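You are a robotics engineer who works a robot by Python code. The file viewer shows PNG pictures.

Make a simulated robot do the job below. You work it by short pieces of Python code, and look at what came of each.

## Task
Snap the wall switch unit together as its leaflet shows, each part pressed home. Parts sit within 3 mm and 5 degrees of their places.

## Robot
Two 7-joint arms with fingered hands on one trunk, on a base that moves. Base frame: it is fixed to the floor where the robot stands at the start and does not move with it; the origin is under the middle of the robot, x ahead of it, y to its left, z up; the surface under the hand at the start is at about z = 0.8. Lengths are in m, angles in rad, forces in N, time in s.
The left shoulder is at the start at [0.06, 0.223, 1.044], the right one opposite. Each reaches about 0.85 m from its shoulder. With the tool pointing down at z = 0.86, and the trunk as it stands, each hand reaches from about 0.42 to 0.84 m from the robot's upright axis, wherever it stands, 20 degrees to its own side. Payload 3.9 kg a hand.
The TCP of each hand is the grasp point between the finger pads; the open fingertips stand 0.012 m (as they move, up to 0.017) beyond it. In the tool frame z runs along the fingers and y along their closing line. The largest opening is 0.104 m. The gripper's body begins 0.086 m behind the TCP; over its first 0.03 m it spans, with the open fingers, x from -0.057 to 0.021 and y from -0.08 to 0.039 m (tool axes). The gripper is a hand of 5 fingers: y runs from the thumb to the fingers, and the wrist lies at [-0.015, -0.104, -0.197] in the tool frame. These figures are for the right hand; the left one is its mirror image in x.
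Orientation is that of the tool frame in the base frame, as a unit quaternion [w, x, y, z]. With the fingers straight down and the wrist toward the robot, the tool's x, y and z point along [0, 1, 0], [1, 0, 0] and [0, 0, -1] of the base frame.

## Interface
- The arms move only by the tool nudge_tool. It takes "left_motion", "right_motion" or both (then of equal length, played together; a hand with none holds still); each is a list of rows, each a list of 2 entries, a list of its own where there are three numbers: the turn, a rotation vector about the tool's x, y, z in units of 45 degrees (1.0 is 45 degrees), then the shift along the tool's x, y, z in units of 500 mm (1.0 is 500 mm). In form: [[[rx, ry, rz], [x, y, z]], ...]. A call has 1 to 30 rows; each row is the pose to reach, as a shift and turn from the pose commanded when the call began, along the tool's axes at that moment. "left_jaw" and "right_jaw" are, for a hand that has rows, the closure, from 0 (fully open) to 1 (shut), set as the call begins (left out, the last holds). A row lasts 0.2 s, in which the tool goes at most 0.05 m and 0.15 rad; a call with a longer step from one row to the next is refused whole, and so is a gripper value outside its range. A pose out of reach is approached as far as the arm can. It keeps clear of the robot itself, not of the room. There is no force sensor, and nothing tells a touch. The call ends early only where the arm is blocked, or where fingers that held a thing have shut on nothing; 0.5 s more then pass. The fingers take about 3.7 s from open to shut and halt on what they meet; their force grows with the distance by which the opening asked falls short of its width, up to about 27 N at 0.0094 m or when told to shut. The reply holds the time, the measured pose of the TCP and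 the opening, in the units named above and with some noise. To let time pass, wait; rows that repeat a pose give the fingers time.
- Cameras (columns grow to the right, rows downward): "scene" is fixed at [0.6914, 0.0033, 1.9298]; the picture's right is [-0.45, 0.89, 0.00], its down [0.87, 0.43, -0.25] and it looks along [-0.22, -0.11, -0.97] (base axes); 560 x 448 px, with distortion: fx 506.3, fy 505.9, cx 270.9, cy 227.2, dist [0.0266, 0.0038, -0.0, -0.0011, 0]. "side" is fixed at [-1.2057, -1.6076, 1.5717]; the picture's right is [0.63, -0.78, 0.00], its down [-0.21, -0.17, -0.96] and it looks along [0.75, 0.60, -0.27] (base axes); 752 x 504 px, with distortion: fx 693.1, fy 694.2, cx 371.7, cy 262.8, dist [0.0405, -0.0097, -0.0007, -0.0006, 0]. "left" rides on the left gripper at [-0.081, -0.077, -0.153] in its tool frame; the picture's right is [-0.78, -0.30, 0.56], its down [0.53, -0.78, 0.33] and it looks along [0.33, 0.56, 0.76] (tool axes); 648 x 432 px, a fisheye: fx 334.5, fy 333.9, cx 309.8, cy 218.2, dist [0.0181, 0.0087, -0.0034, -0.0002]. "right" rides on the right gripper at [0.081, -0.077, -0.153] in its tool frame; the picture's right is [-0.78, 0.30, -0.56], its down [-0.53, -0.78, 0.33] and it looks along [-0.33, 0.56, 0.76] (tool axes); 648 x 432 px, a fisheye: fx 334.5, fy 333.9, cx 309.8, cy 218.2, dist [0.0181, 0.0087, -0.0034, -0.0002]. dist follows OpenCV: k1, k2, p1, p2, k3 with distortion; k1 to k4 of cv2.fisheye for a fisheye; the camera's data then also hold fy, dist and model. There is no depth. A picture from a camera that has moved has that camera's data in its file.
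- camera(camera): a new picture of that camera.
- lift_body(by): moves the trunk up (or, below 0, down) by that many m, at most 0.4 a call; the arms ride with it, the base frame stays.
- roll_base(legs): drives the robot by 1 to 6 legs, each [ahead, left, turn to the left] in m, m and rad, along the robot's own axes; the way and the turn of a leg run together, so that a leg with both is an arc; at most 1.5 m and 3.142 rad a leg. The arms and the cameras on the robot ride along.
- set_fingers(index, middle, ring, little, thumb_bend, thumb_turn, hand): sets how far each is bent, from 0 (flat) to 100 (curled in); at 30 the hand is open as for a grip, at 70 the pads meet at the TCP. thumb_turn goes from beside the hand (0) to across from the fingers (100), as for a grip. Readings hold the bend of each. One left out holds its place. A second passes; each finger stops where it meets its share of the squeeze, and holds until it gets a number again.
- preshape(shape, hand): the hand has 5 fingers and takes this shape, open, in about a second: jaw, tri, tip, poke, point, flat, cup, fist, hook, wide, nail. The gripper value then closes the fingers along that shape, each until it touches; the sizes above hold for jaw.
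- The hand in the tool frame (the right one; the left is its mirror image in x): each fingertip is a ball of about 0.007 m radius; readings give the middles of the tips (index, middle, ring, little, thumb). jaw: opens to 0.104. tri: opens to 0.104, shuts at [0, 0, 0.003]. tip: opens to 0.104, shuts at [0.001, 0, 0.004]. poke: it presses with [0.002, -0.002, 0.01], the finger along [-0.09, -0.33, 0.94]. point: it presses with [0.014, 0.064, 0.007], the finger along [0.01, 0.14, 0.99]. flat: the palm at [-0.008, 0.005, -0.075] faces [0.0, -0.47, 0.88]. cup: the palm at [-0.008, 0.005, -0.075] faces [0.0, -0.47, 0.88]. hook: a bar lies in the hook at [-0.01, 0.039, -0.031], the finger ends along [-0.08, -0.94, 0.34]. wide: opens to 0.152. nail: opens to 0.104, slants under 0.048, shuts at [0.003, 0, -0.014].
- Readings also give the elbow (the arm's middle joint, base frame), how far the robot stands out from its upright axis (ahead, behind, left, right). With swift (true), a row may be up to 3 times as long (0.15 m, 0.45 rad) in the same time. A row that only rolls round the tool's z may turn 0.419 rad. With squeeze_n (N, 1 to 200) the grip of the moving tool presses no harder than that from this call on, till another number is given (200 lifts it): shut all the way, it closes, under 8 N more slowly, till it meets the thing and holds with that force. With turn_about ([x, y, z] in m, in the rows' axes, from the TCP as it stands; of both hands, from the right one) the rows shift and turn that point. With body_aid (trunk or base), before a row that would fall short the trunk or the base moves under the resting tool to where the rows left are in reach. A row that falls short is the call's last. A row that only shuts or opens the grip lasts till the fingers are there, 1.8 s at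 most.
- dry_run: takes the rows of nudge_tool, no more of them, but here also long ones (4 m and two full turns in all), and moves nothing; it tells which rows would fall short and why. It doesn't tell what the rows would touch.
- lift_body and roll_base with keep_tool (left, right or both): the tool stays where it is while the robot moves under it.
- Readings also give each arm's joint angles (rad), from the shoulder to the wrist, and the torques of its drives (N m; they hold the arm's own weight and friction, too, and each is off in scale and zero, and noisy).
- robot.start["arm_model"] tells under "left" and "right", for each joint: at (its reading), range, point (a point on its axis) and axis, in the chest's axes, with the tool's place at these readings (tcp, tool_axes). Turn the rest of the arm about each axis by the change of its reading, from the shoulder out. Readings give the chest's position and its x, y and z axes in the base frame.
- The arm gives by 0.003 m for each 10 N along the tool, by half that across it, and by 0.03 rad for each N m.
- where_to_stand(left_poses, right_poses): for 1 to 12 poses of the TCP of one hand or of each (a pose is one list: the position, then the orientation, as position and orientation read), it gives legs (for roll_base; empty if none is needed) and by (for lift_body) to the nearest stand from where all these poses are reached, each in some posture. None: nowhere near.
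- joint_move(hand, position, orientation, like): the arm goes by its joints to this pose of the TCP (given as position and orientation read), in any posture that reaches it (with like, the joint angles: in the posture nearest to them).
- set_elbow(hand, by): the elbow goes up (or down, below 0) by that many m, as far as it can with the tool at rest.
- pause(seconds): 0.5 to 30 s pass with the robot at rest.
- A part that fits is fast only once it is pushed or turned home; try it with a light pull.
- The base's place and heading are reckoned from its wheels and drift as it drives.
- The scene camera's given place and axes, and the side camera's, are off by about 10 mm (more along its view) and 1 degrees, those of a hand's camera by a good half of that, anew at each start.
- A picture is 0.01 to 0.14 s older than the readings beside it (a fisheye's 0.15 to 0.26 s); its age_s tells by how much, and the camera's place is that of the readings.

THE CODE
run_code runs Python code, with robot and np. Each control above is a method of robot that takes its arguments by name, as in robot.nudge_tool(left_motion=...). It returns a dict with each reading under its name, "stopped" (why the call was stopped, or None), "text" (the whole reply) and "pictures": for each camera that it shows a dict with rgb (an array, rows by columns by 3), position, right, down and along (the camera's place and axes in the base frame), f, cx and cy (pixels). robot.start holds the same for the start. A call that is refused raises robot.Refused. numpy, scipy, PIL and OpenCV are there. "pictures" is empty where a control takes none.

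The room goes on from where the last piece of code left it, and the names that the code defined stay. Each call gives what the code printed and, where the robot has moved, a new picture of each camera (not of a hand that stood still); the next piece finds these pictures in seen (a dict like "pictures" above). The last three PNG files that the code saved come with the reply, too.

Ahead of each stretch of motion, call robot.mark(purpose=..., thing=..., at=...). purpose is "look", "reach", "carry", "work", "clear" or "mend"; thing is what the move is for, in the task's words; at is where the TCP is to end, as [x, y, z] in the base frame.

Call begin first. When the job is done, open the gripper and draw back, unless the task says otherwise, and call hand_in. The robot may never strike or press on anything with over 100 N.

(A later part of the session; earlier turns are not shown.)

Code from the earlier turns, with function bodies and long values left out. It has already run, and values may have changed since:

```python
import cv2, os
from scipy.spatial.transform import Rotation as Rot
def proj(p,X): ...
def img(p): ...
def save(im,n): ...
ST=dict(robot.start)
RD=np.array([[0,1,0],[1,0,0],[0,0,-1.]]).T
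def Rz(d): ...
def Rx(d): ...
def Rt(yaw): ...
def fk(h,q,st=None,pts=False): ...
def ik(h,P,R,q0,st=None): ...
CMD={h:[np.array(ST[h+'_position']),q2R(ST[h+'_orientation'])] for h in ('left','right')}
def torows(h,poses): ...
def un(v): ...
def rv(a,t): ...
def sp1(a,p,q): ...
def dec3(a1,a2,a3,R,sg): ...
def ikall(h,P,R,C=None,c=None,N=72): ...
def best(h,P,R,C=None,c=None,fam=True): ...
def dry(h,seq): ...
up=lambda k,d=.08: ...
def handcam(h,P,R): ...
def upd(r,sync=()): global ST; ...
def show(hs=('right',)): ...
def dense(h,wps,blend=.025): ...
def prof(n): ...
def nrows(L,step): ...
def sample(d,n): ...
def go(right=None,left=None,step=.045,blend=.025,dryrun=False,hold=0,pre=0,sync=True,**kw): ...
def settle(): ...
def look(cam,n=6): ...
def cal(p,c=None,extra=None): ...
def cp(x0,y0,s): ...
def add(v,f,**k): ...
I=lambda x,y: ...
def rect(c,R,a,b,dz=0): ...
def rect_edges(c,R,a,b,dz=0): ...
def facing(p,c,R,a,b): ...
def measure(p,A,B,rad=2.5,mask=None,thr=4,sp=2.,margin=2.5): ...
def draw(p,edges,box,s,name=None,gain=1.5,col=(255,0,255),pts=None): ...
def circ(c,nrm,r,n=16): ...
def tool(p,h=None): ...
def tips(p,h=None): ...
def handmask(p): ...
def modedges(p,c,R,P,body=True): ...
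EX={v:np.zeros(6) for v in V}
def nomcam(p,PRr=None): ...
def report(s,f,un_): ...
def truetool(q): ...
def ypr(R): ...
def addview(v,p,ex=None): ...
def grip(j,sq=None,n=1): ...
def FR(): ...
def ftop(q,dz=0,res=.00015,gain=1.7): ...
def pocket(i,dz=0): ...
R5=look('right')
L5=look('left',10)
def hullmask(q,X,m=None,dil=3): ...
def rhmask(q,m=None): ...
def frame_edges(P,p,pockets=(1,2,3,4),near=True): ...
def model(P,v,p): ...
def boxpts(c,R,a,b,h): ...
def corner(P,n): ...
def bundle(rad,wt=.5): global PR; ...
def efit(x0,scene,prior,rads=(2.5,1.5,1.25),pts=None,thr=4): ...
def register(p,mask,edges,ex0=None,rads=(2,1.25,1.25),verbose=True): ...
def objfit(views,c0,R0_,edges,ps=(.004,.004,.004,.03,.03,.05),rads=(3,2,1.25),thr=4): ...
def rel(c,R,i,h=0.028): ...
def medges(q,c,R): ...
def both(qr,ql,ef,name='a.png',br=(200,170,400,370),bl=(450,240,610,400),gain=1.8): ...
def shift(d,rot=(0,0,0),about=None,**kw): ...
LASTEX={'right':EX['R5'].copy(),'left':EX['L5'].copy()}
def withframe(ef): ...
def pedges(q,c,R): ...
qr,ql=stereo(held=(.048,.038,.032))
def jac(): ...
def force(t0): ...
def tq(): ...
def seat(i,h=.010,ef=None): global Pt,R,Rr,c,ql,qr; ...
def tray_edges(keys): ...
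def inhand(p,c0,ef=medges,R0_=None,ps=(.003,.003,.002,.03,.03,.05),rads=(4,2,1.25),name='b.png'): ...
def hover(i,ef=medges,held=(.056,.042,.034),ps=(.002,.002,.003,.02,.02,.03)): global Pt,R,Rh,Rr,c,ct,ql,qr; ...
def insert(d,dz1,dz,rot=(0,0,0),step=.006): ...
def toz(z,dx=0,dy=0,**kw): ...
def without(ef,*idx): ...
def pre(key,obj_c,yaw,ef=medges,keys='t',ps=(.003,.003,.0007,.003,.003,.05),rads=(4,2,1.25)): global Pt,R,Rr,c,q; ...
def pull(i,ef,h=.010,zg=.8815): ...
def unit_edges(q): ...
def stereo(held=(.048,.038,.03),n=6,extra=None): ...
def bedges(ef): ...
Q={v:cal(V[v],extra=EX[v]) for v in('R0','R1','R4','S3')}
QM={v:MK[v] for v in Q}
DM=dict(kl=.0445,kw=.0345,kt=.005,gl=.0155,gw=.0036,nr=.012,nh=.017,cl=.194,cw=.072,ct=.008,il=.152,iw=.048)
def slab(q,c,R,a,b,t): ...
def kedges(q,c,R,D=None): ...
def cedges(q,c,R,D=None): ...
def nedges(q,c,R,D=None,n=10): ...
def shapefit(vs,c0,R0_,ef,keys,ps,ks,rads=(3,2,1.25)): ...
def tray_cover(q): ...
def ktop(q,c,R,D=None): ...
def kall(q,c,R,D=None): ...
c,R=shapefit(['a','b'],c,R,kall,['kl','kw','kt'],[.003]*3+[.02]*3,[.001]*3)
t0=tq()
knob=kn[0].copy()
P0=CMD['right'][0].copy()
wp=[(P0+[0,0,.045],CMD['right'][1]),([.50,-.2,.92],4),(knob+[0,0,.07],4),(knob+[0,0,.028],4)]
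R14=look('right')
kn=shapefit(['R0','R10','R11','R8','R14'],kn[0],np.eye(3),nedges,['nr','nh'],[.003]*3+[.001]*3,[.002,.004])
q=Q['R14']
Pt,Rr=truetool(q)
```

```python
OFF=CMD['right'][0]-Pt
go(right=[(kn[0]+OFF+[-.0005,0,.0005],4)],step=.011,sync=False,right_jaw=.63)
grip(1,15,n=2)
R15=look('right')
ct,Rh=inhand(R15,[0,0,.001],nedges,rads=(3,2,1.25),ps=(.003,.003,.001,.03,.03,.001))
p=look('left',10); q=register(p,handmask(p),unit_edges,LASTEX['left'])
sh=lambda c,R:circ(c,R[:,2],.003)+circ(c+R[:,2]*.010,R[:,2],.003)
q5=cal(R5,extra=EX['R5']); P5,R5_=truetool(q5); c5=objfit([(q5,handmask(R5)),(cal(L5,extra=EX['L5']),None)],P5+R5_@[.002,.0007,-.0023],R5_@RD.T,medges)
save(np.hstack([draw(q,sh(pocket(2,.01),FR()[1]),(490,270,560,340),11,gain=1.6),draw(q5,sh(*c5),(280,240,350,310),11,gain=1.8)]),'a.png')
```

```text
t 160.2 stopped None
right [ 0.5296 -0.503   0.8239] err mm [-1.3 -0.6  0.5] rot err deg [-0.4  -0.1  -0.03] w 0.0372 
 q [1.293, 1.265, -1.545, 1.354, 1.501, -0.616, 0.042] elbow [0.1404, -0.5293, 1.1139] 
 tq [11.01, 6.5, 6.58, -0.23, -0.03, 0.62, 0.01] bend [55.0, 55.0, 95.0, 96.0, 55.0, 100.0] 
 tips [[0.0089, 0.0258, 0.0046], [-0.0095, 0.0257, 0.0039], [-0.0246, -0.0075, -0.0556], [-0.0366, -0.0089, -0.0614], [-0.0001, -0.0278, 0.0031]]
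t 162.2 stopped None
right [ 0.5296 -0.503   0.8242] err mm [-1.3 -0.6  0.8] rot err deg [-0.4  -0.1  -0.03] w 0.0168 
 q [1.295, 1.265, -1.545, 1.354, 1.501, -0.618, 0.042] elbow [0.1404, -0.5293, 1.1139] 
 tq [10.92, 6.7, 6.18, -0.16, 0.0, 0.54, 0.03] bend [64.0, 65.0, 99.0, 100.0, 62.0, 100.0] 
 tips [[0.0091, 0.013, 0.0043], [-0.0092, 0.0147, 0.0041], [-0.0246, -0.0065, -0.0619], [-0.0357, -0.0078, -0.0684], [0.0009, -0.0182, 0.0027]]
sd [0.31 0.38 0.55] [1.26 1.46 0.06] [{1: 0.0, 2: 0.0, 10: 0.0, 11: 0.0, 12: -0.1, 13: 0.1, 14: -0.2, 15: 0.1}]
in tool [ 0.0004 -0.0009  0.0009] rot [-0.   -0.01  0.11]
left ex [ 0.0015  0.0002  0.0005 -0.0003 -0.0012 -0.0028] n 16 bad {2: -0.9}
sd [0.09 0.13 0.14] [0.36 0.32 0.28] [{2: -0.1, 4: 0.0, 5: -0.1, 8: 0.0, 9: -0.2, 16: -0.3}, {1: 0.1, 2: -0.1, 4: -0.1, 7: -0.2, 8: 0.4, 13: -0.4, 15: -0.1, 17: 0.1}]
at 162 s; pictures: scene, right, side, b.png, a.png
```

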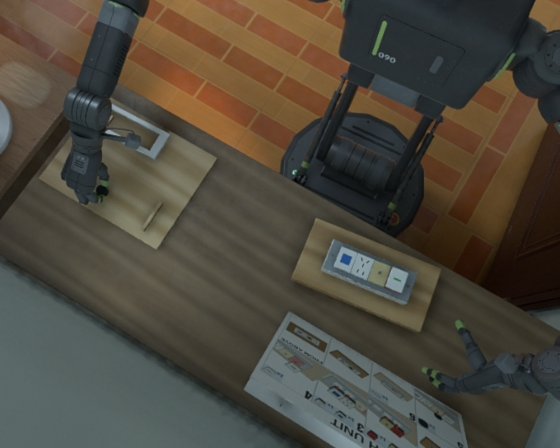

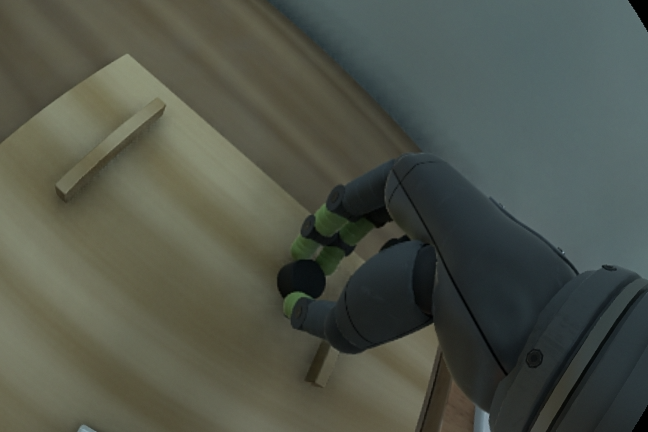

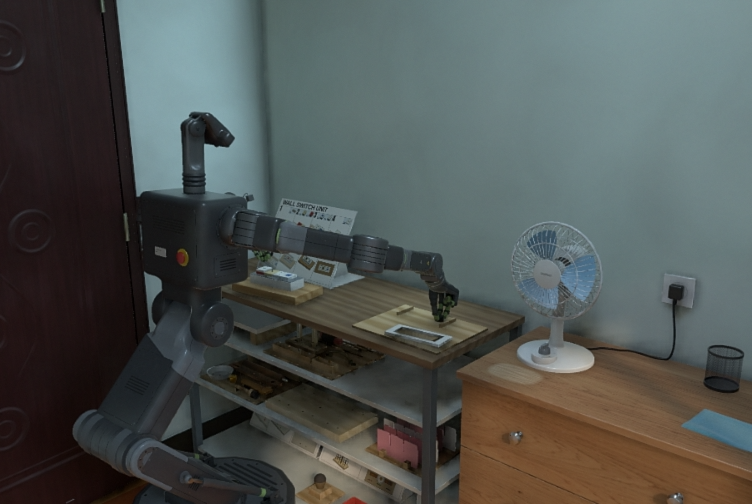

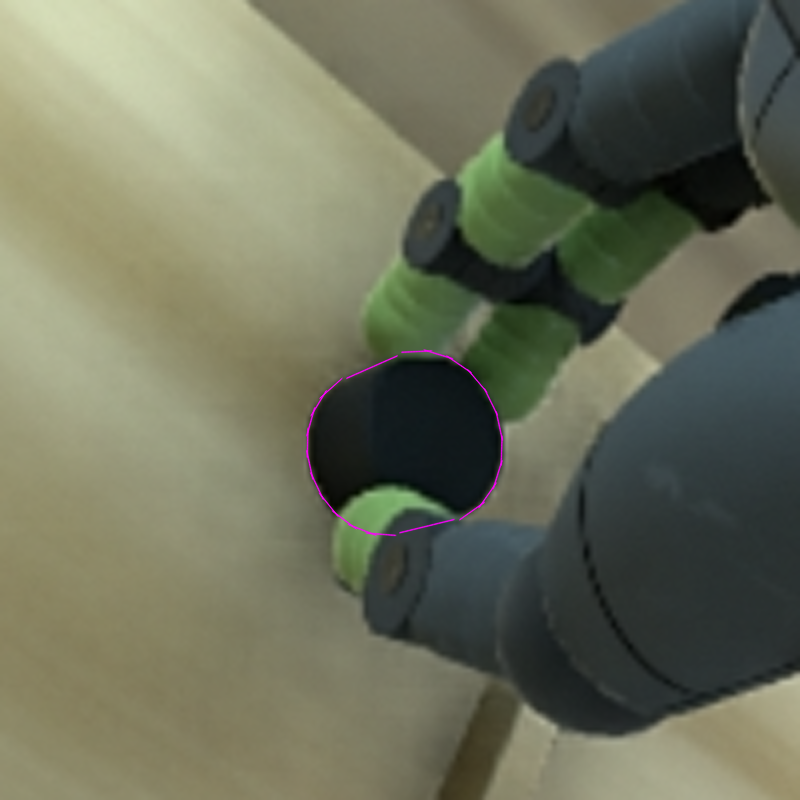

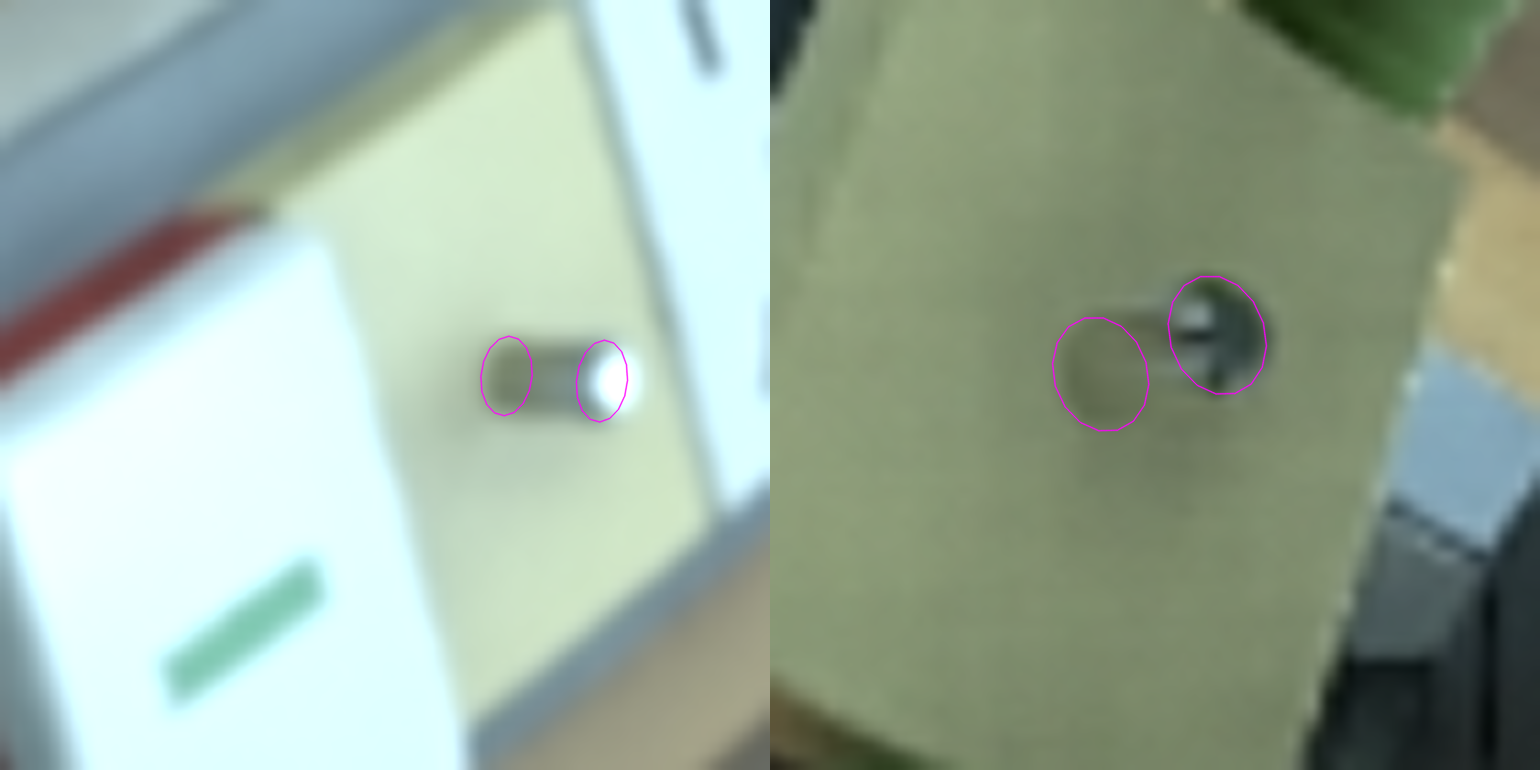

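```python
robot.mark(purpose='carry',thing='knob',at=pocket(2,.027).tolist())
P0=CMD['right'][0].copy(); RP=Rz(4.0)@Rx(.4)@RD
hov=pocket(2,.042)+np.array([.0017,-.0009,.003])-RP@ct
wp=[(P0+[0,0,.075],4),([.50,-.2,.93],4),(hov+[0,-.015,.022],RP),(hov,RP)]
go(right=wp,blend=.012,step=.04,sync=False); settle()
_ue=unit_edges
def unit_edges(q):
    E,U=_ue(q); e,u=kall(q,pocket(1,.0174),FR()[1]); return E+e,U+u
def greenmask(p):
    im=img(p); g=(im[...,1]>1.18*im[...,0])&(im[...,1]>1.45*im[...,2])&(im[...,1]>30)
    return cv2.dilate(g.astype(np.uint8),np.ones((5,5),np.uint8))
def knobfit():
    global qr,ql,Pt,Rr,c,R,ct,Rh
    qr,ql=stereo(held=(.03,.03,.02),n=10); Pt,Rr=truetool(qr); print(Pt,ypr(Rr),'cmd-true',CMD['right'][0]-Pt)
    mr=np.zeros_like(handmask(qr)); cv2.circle(mr,tuple(int(v) for v in proj(qr,Pt+Rr@np.array(ST['right_fingertips'][4]))),21,1,-1)
    c,R=objfit([(qr,mr),(ql,rhmask(ql)|greenmask(ql))],Pt+Rr@ct,Rr@Rh,nedges,ps=(.002,.002,.003,.02,.02,.001),rads=(3,2,1.25)); rel(c,R,2,.016);print('in tool',Rr.T@(c-Pt))
    ct,Rh=Rr.T@(c-Pt),Rr.T@R
    def ef(q):
        E,U=nedges(q,c,R); e=[(a,b,(0,255,255)) for a,b in sh(pocket(2,.01),FR()[1])]; return E+e,U+[True]*len(e)
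    both(qr,ql,ef,br=(230,220,360,350),bl=(480,260,580,360),gain=2.2)
knobfit()
```

```text
t 167.7 stopped None
right [0.43   0.1424 0.9082] err mm [-2.8  0.6 -3.4] rot err deg [-0.39 -0.19  0.13] w 0.0175 
 q [1.487, -0.058, -1.58, 1.656, 0.782, -1.621, 1.623] elbow [0.349, -0.1867, 1.1058] 
 tq [14.57, -0.01, 6.12, 0.76, -0.63, 0.06, 0.0] bend [65.0, 65.0, 100.0, 100.0, 62.0, 100.0] 
 tips [[0.0093, 0.0135, 0.0034], [-0.0092, 0.0147, 0.0041], [-0.0246, -0.0038, -0.0646], [-0.0369, -0.0061, -0.0707], [-0.0002, -0.0182, 0.0027]]
right ex [-0.0012 -0.0007 -0.0004  0.0056 -0.0005 -0.0023] n 17 bad {5: -0.5, 31: -0.8, 59: 0.5, 69: 0.5}
left ex [-0.0001  0.0006 -0.0001 -0.0007 -0.0036 -0.001 ] n 17 bad {57: 0.6}
[0.4307 0.1441 0.9086] [ 4.28 -0.24 -0.04] cmd-true [ 0.0021 -0.0023  0.003 ]
sd [0.15 0.12 0.11] [0.59 0.85 0.06] [{0: -0.3, 1: -0.5, 2: -0.2, 3: -1.1, 4: -0.7, 5: -0.2, 6: -0.0, 7: -0.2, 8: 0.7, 10: -0.2, 11: -0.2, 12: -0.4, 13: -0.0, 14: -0.4, 15: -0.4, 20: 0.2}, {4: -0.4, 5: -0.1, 6: -0.1, 14: -0.4, 15: -0.2, 16: -0.2, 17: -0.0, 18: -0.1, 19: 0.1, 21: -0.3}]
top rel pocket mm [ 0.63  0.43 39.39] bottom [ 0.92  0.2  23.4 ] rot [-0.83 -1.06  0.17]
in tool [-0.0006  0.0001  0.0035]
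at 168 s; pictures: scene, right, side, a.png
```

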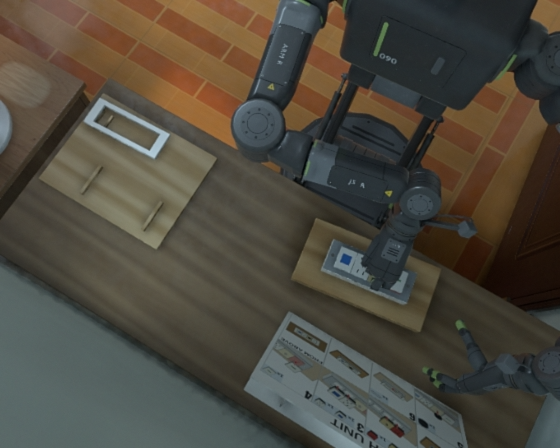

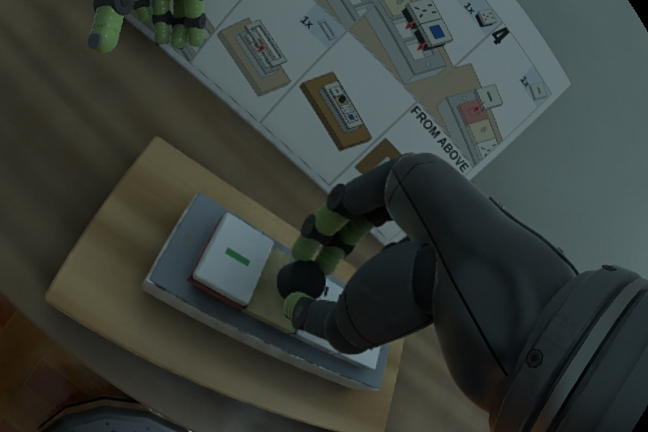

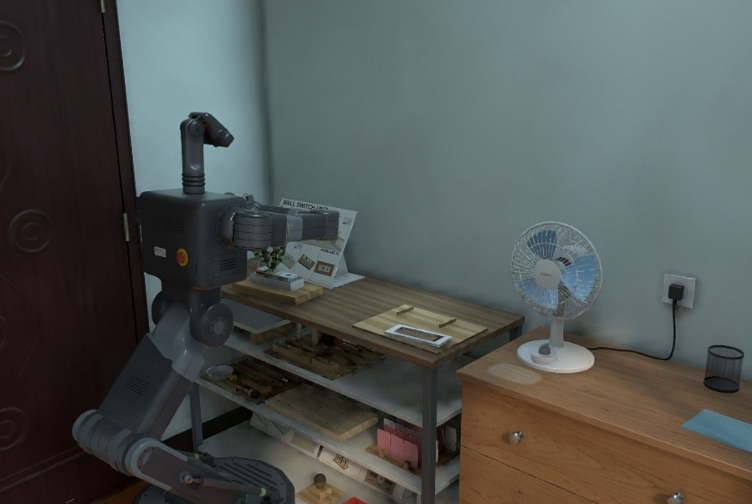

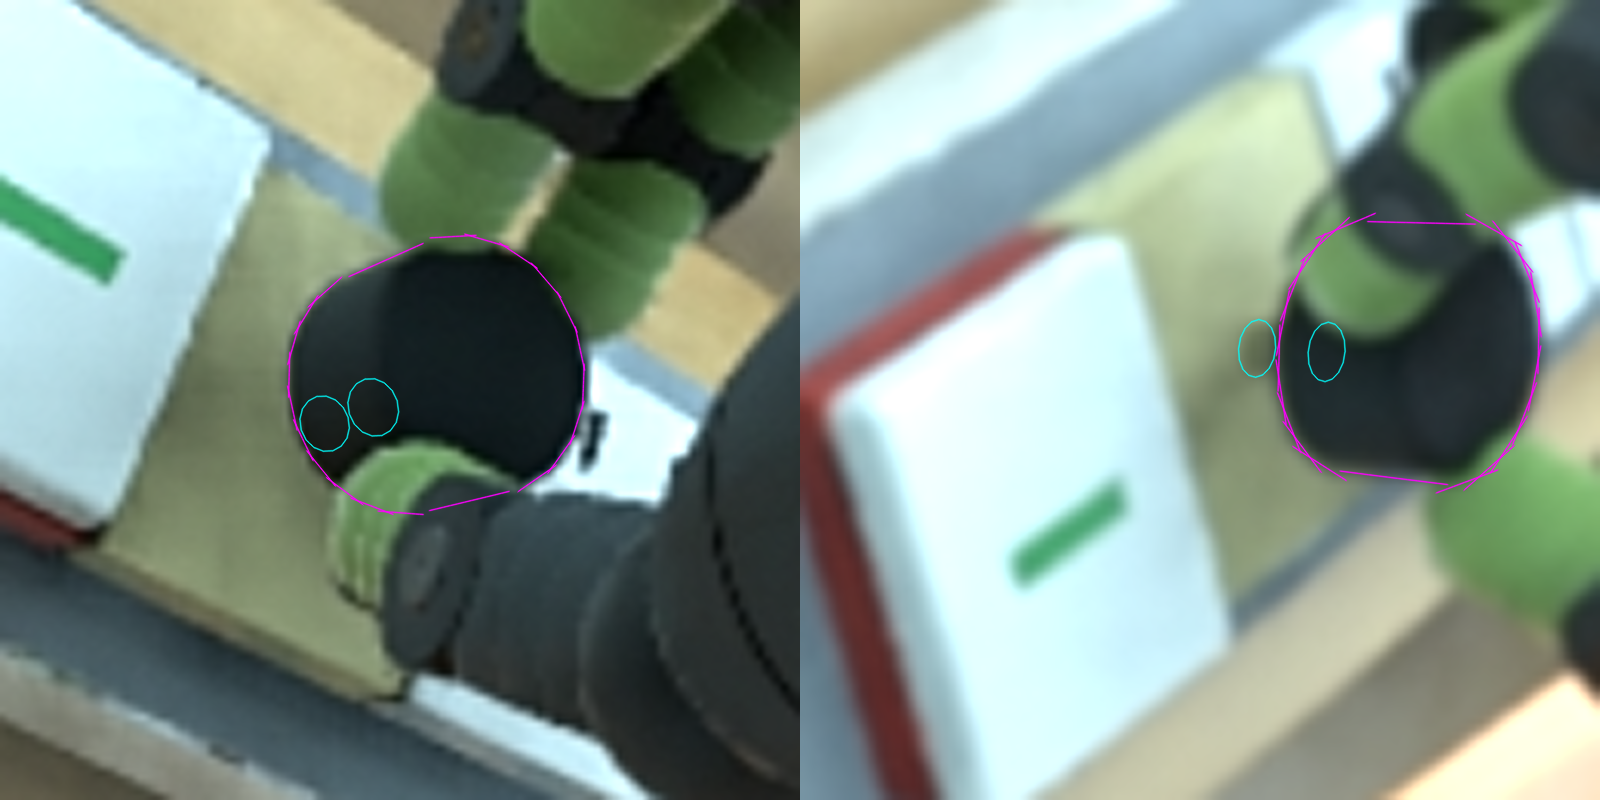

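```python
mr=np.zeros_like(handmask(qr)); 
for i,rad in((4,21),(0,13),(1,9)): cv2.circle(mr,tuple(int(v) for v in proj(qr,Pt+Rr@np.array(ST['right_fingertips'][i]))),rad,1,-1)
ml=rhmask(ql)|greenmask(ql)
for ts in(.002,.03):
    ob=lambda x:(c+x[:3],Rot.from_rotvec([x[3],x[4],0]).as_matrix()@FR()[1],{**DM,'nr':DM['nr']+x[5],'nh':DM['nh']+x[6]})
    x,sd,rep=efit(np.zeros(7),lambda x:[(qr,*nedges(qr,*ob(x)),mr),(ql,*nedges(ql,*ob(x)),ml)],lambda x:x/[.003,.003,.003,ts,ts,.001,.002],(2,1.25))
    rel(*ob(x)[:2],2,.0155); print(ob(x)[2]['nr'],ob(x)[2]['nh'],sd*1000,rep)
```

```text
top rel pocket mm [ 0.95  0.12 39.44] bottom [ 0.95  0.12 23.94] rot [ 0.02 -0.01 -0.  ]
0.012535828672191471 0.01492579822360926 [0.0737 0.079  0.1636 1.9902 1.9903 0.0664 0.2044] [{0: 0.0, 1: -0.1, 2: 0.3, 3: -0.5, 4: -0.0, 7: 0.3, 10: -0.1, 11: -0.1, 12: -0.4, 13: 0.1, 14: -0.3, 15: -0.3, 20: 0.0}, {4: -0.1, 5: 0.1, 6: 0.1, 14: 0.0, 15: 0.1, 16: 0.1, 17: 0.1, 18: 0.1, 19: 0.1, 21: -0.2}]
top rel pocket mm [ 0.87  0.01 39.66] bottom [ 0.98  0.29 24.17] rot [ 1.   -0.41  0.  ]
0.012438300119873092 0.015281198491689893 [ 0.17    0.1444  0.23   16.6546 17.3158  0.1005  0.3435] [{0: 0.1, 1: -0.1, 2: 0.3, 3: -0.5, 4: -0.1, 7: 0.3, 10: -0.1, 11: -0.1, 12: -0.2, 13: 0.1, 14: -0.2, 15: -0.2, 20: -0.0}, {4: -0.1, 5: 0.1, 6: 0.1, 14: -0.0, 15: 0.0, 16: 0.1, 17: 0.1, 18: 0.1, 19: 0.1, 21: -0.1}]
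at 168 s; pictures: none, as the robot has not moved
```

```python
DM.update(nr=.0125,nh=.015); ct=Rr.T@(ob(x)[0]-Pt); Rh=Rr.T@FR()[1]
t0=tq()
insert([-.95,-.15],-1.5,-11,step=.003); settle(); print(force(t0))
knobfit()
```

```text
t 169.8 stopped None
right [0.4303 0.1418 0.8976] err mm [-1.6  0.2 -3. ] rot err deg [-0.39 -0.19  0.05] w 0.0174 
 q [1.47, -0.056, -1.595, 1.656, 0.763, -1.613, 1.63] elbow [0.3486, -0.1844, 1.1014] 
 tq [14.26, -1.46, 6.27, 0.32, -0.55, 0.0, 0.0] bend [65.0, 65.0, 100.0, 100.0, 62.0, 100.0] 
 tips [[0.0093, 0.0135, 0.0034], [-0.0092, 0.0147, 0.0041], [-0.0246, -0.0038, -0.0646], [-0.0369, -0.0061, -0.0707], [-0.0002, -0.0182, 0.0027]]
[ 0.4  0.4 -0.8]
right ex [-0.0008 -0.0002 -0.0016  0.0034 -0.0006 -0.0024] n 16 bad {3: 0.5, 59: 0.6, 69: 0.5}
left ex [-0.0003  0.0005 -0.     -0.001  -0.0027 -0.0016] n 16 bad {57: 0.6}
[0.4298 0.1435 0.8983] [ 4.29 -0.24 -0.07] cmd-true [ 0.0021 -0.002   0.0024]
sd [0.15 0.12 0.12] [0.58 0.85 0.06] [{0: 0.5, 1: 0.1, 2: -0.1, 3: -0.5, 4: -0.0, 5: 0.3, 6: 0.1, 7: -0.0, 8: 0.6, 10: -0.1, 11: -0.1, 12: -0.2, 13: -0.2, 14: -0.0, 15: -0.1, 20: 0.3}, {4: -0.1, 5: -0.2, 6: -0.0, 7: 0.2, 15: 0.0, 16: 0.1, 17: 0.1, 18: 0.2, 19: 0.4, 21: -0.4}]
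top rel pocket mm [ 0.06 -0.07 29.06] bottom [ 0.18 -0.21 13.06] rot [-0.51 -0.44  0.01]
in tool [-0.0006  0.0005  0.0035]
at 170 s; pictures: scene, right, side, a.png
```

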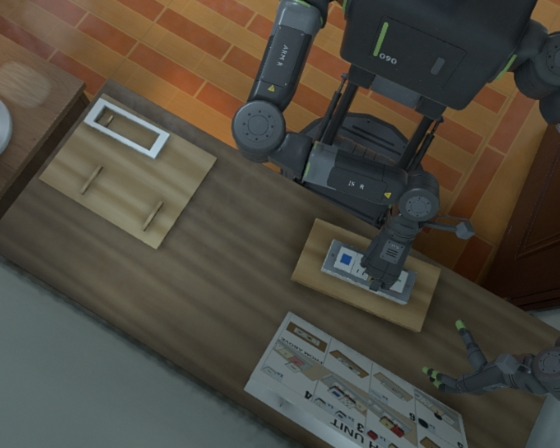

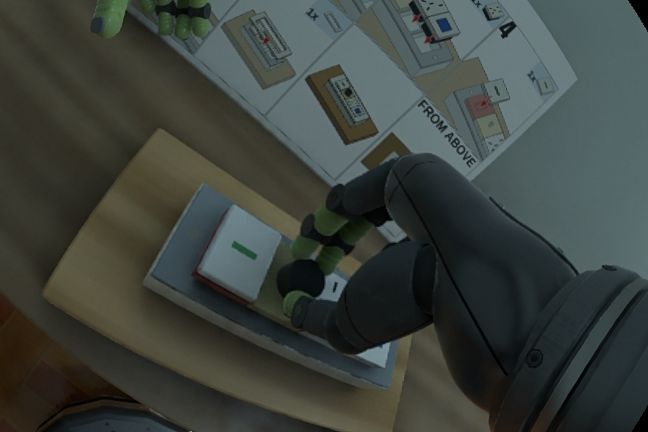

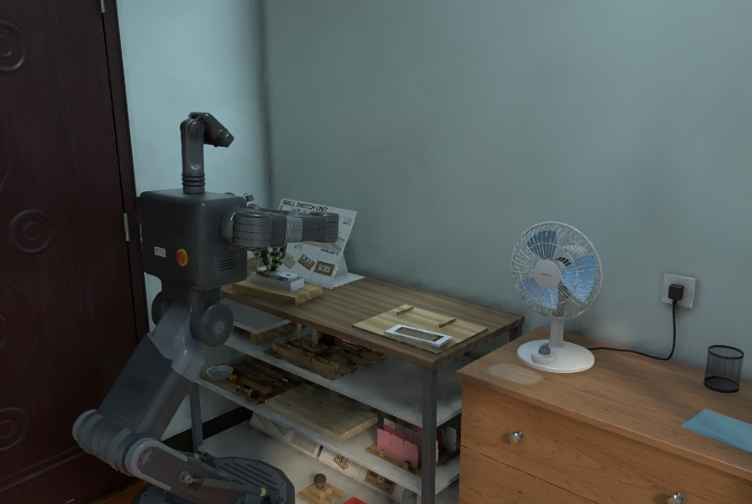

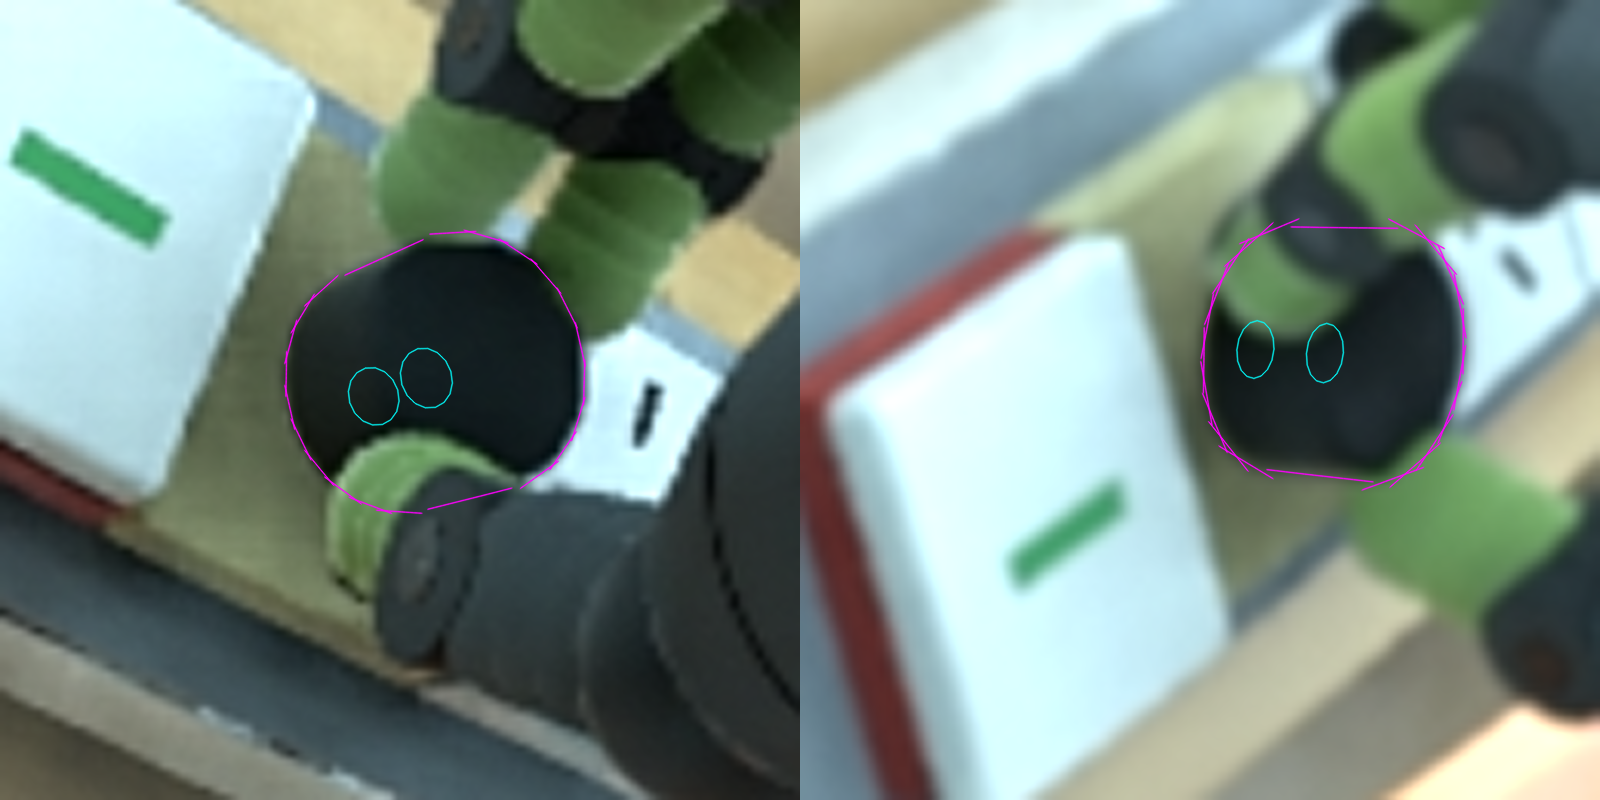

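```python
robot.mark(purpose='work',thing='knob',at=pocket(2,.028).tolist())
shift([0,0,-11.5],step=.003); settle(); print(force(t0))
knobfit()
```

```text
t 171.9 stopped None
right [0.4297 0.1428 0.8928] err mm [-2.2  1.2  3.7] rot err deg [-0.23 -0.35  0.21] w 0.0175 
 q [1.456, -0.054, -1.602, 1.651, 0.747, -1.6, 1.632] elbow [0.3468, -0.1837, 1.0961] 
 tq [10.18, 0.56, 2.83, 0.29, 0.1, 0.01, 0.0] bend [65.0, 66.0, 100.0, 100.0, 61.0, 100.0] 
 tips [[0.0097, 0.0139, 0.0033], [-0.0091, 0.013, 0.003], [-0.0246, -0.0038, -0.0646], [-0.0369, -0.0061, -0.0707], [0.0015, -0.0181, 0.002]]
[  1.7   1.  -11.9]
right ex [ 0.0004  0.0004 -0.0012  0.0056 -0.0018 -0.002 ] n 16 bad {3: 0.5, 59: 0.5, 69: 0.6}
left ex [-0.0008  0.0008 -0.0004 -0.0013 -0.0029 -0.001 ] n 17 bad {57: 0.6}
[0.43   0.1436 0.8928] [ 4.27 -0.55  0.21] cmd-true [ 0.0019 -0.0021 -0.0037]
sd [0.17 0.13 0.14] [0.67 0.86 0.06] [{0: 0.1, 1: -0.1, 2: -0.3, 3: -0.5, 4: -0.3, 5: -0.0, 6: -0.3, 7: -0.2, 8: 0.0, 9: 0.5, 10: -0.2, 11: -0.3, 12: -0.1, 13: -0.7, 14: 0.1, 15: -0.3, 20: 0.6}, {4: -0.3, 5: 0.1, 6: 0.3, 16: -0.8, 17: -0.8, 19: 0.0, 21: -0.0}]
top rel pocket mm [-0.17  0.   25.51] bottom [0.32 0.   9.52] rot [ 0.01 -1.75 -0.01]
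in tool [-0.0006  0.      0.0016]
at 172 s; pictures: scene, right, side, a.png
```

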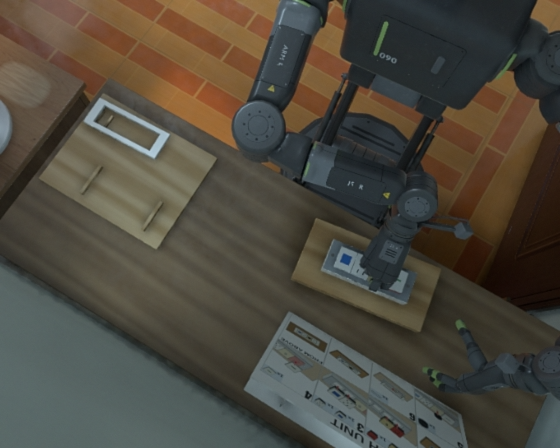

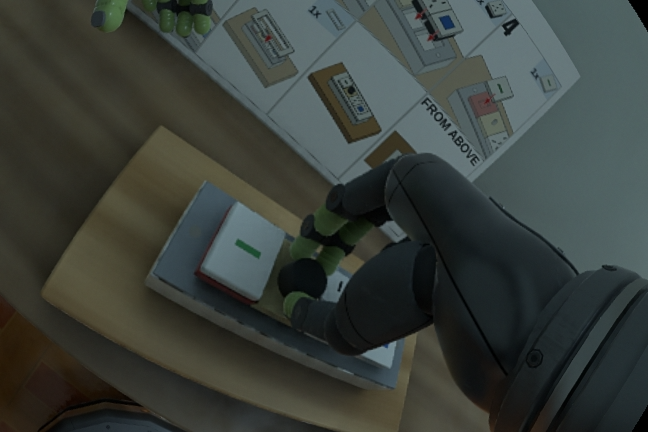

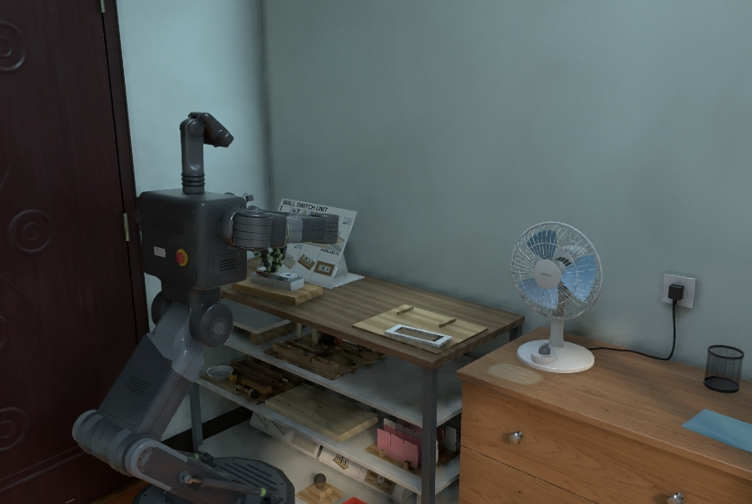

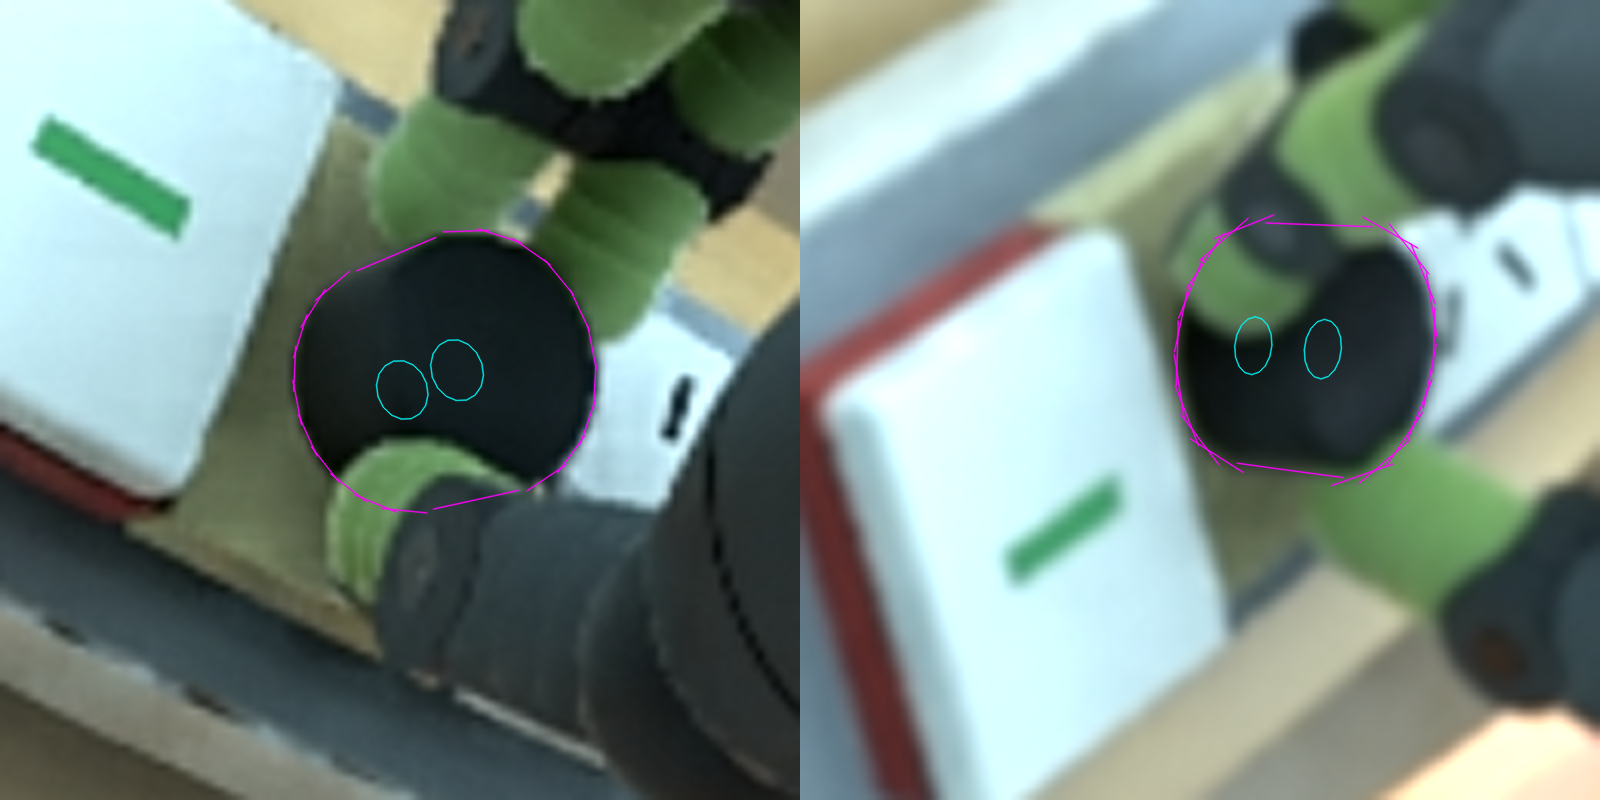

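```python
shift([0,0,9.3],step=.004,hold=2); print(force(t0))
knobfit()
```

```text
t 173.7 stopped None
right [0.4315 0.1426 0.8945] err mm [-0.4  1.  -3.9] rot err deg [-0.32 -0.11  0.13] w 0.0179 
 q [1.459, -0.054, -1.597, 1.655, 0.754, -1.609, 1.628] elbow [0.3502, -0.1855, 1.096] 
 tq [15.22, 0.21, 6.4, 0.32, -0.75, -0.26, 0.01] bend [65.0, 65.0, 100.0, 100.0, 61.0, 100.0] 
 tips [[0.0097, 0.0139, 0.0033], [-0.0091, 0.013, 0.003], [-0.0246, -0.0038, -0.0646], [-0.0369, -0.0061, -0.0707], [0.0013, -0.0184, 0.0034]]
[ 1.  -0.8 -0.3]
right ex [ 0.0005 -0.0001 -0.0011  0.004  -0.0011 -0.0035] n 16 bad {3: 0.5, 59: 0.5, 69: 0.6}
left ex [-0.001   0.0008 -0.0003 -0.0014 -0.0026 -0.0013] n 17 bad {57: 0.6}
[0.4299 0.1434 0.8948] [ 4.26 -0.26 -0.03] cmd-true [ 0.0019 -0.0018  0.0037]
sd [0.16 0.13 0.16] [0.69 0.88 0.06] [{0: -0.0, 1: -0.1, 2: -0.1, 3: -0.1, 4: -0.4, 5: -0.0, 6: -0.0, 7: -0.6, 8: 0.3, 9: 1.1, 10: -0.1, 11: -0.4, 12: -0.1, 13: -0.1, 14: -0.1, 15: -0.1, 20: 0.2}, {4: -0.3, 5: 0.2, 6: 0.3, 16: -1.0, 17: -0.9, 18: -0.3, 19: 0.2}]
top rel pocket mm [-0.43 -0.13 25.34] bottom [ 0.23 -0.03  9.36] rot [ 0.36 -2.38 -0.03]
in tool [-0.0004 -0.0002  0.0037]
at 174 s; pictures: scene, side, a.png
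```

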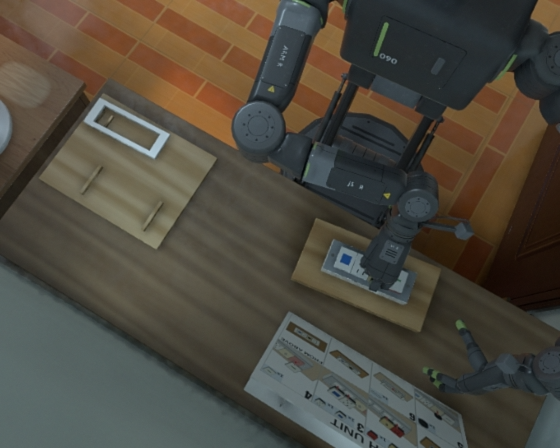

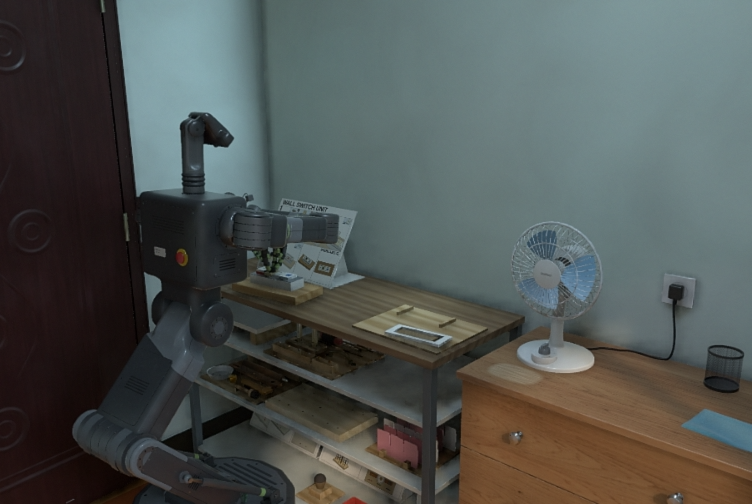

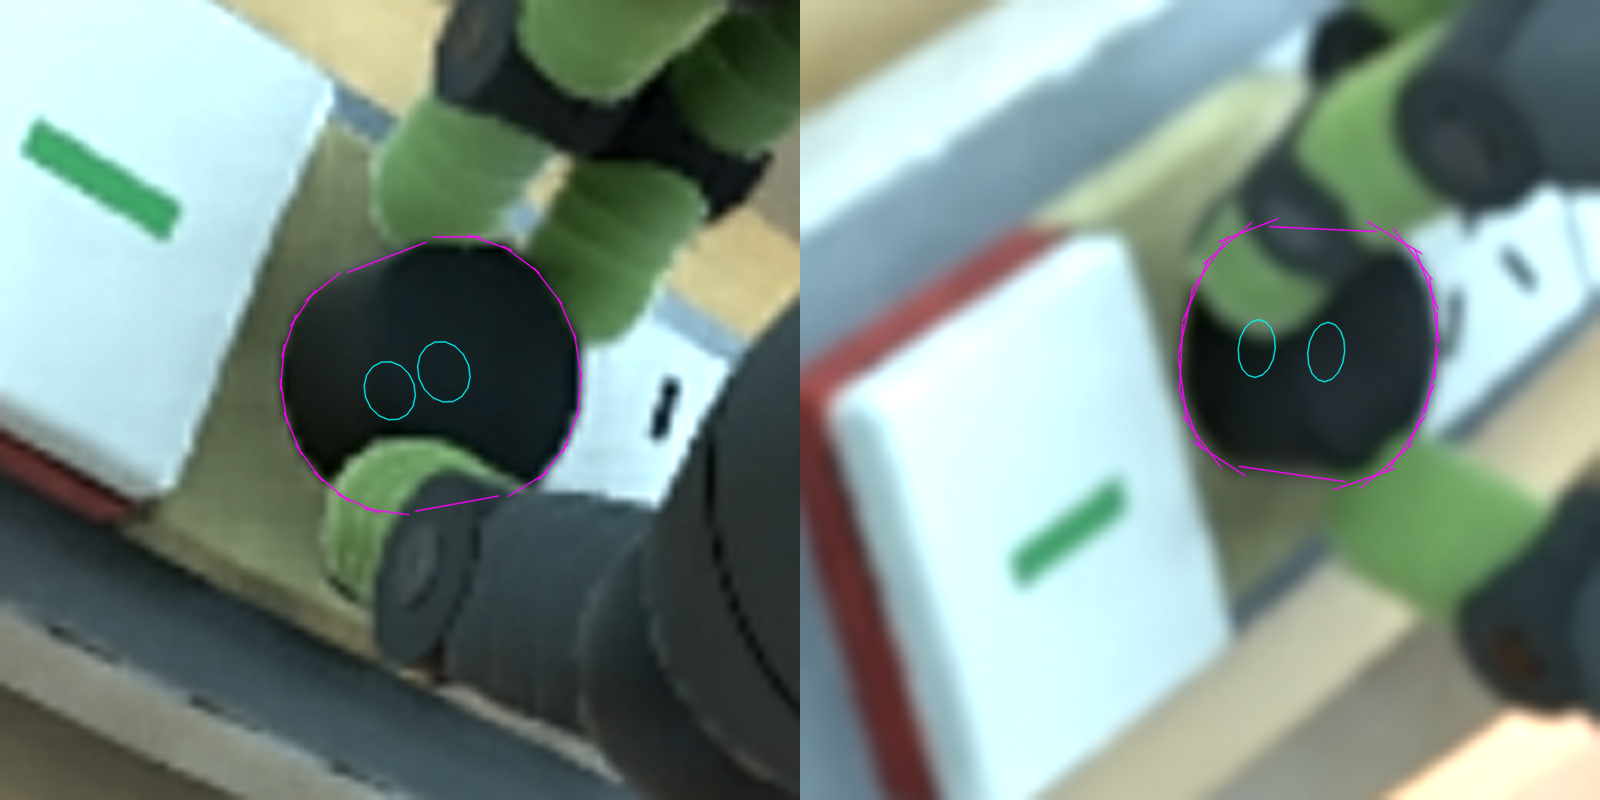

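```python
shift([0,0,3],step=.002,hold=2); print(force(t0))
Rh=Rr.T@FR()[1]; knobfit()
```

```text
t 174.8 stopped None
right [0.4307 0.1412 0.8984] err mm [-1.2 -0.4 -3. ] rot err deg [-0.31 -0.27  0.13] w 0.0178 
 q [1.464, -0.054, -1.588, 1.66, 0.759, -1.618, 1.627] elbow [0.3469, -0.1829, 1.0968] 
 tq [15.01, 0.36, 6.35, 0.29, -0.41, -0.1, -0.03] bend [64.0, 64.0, 100.0, 100.0, 61.0, 100.0] 
 tips [[0.0078, 0.0141, 0.0037], [-0.0079, 0.0149, 0.0037], [-0.0246, -0.0038, -0.0646], [-0.0369, -0.0061, -0.0707], [0.0003, -0.0183, 0.003]]
[ 0.  -0.4 -1.2]
right ex [ 0.0012  0.0001 -0.0012  0.0036  0.0003 -0.0012] n 16 bad {3: 0.5, 59: 0.6, 69: 0.6}
left ex [ 0.0003 -0.0002 -0.0007 -0.0005 -0.0025 -0.0028] n 16 bad {57: 0.6}
[0.4293 0.1432 0.8995] [ 4.27 -0.32 -0.03] cmd-true [ 0.0026 -0.0016  0.0019]
sd [0.14 0.11 0.1 ] [0.55 0.84 0.06] [{0: 0.5, 1: -0.0, 2: -0.1, 3: 0.1, 4: -0.3, 5: 0.4, 6: 0.2, 7: -0.1, 8: 0.8, 10: -0.1, 11: -0.2, 12: -0.1, 13: -0.2, 14: -0.1, 15: -0.1, 20: 0.2}, {4: 0.0, 5: -0.1, 6: -0.0, 7: 0.0, 14: 0.1, 15: 0.1, 16: 0.1, 17: 0.2, 18: 0.4, 19: 0.5, 21: -0.5}]
top rel pocket mm [-0.55 -0.16 30.26] bottom [-0.33  0.   14.26] rot [ 0.59 -0.8   0.01]
in tool [-0.0004  0.0004  0.0036]
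at 175 s; pictures: scene, right, side, a.png
```

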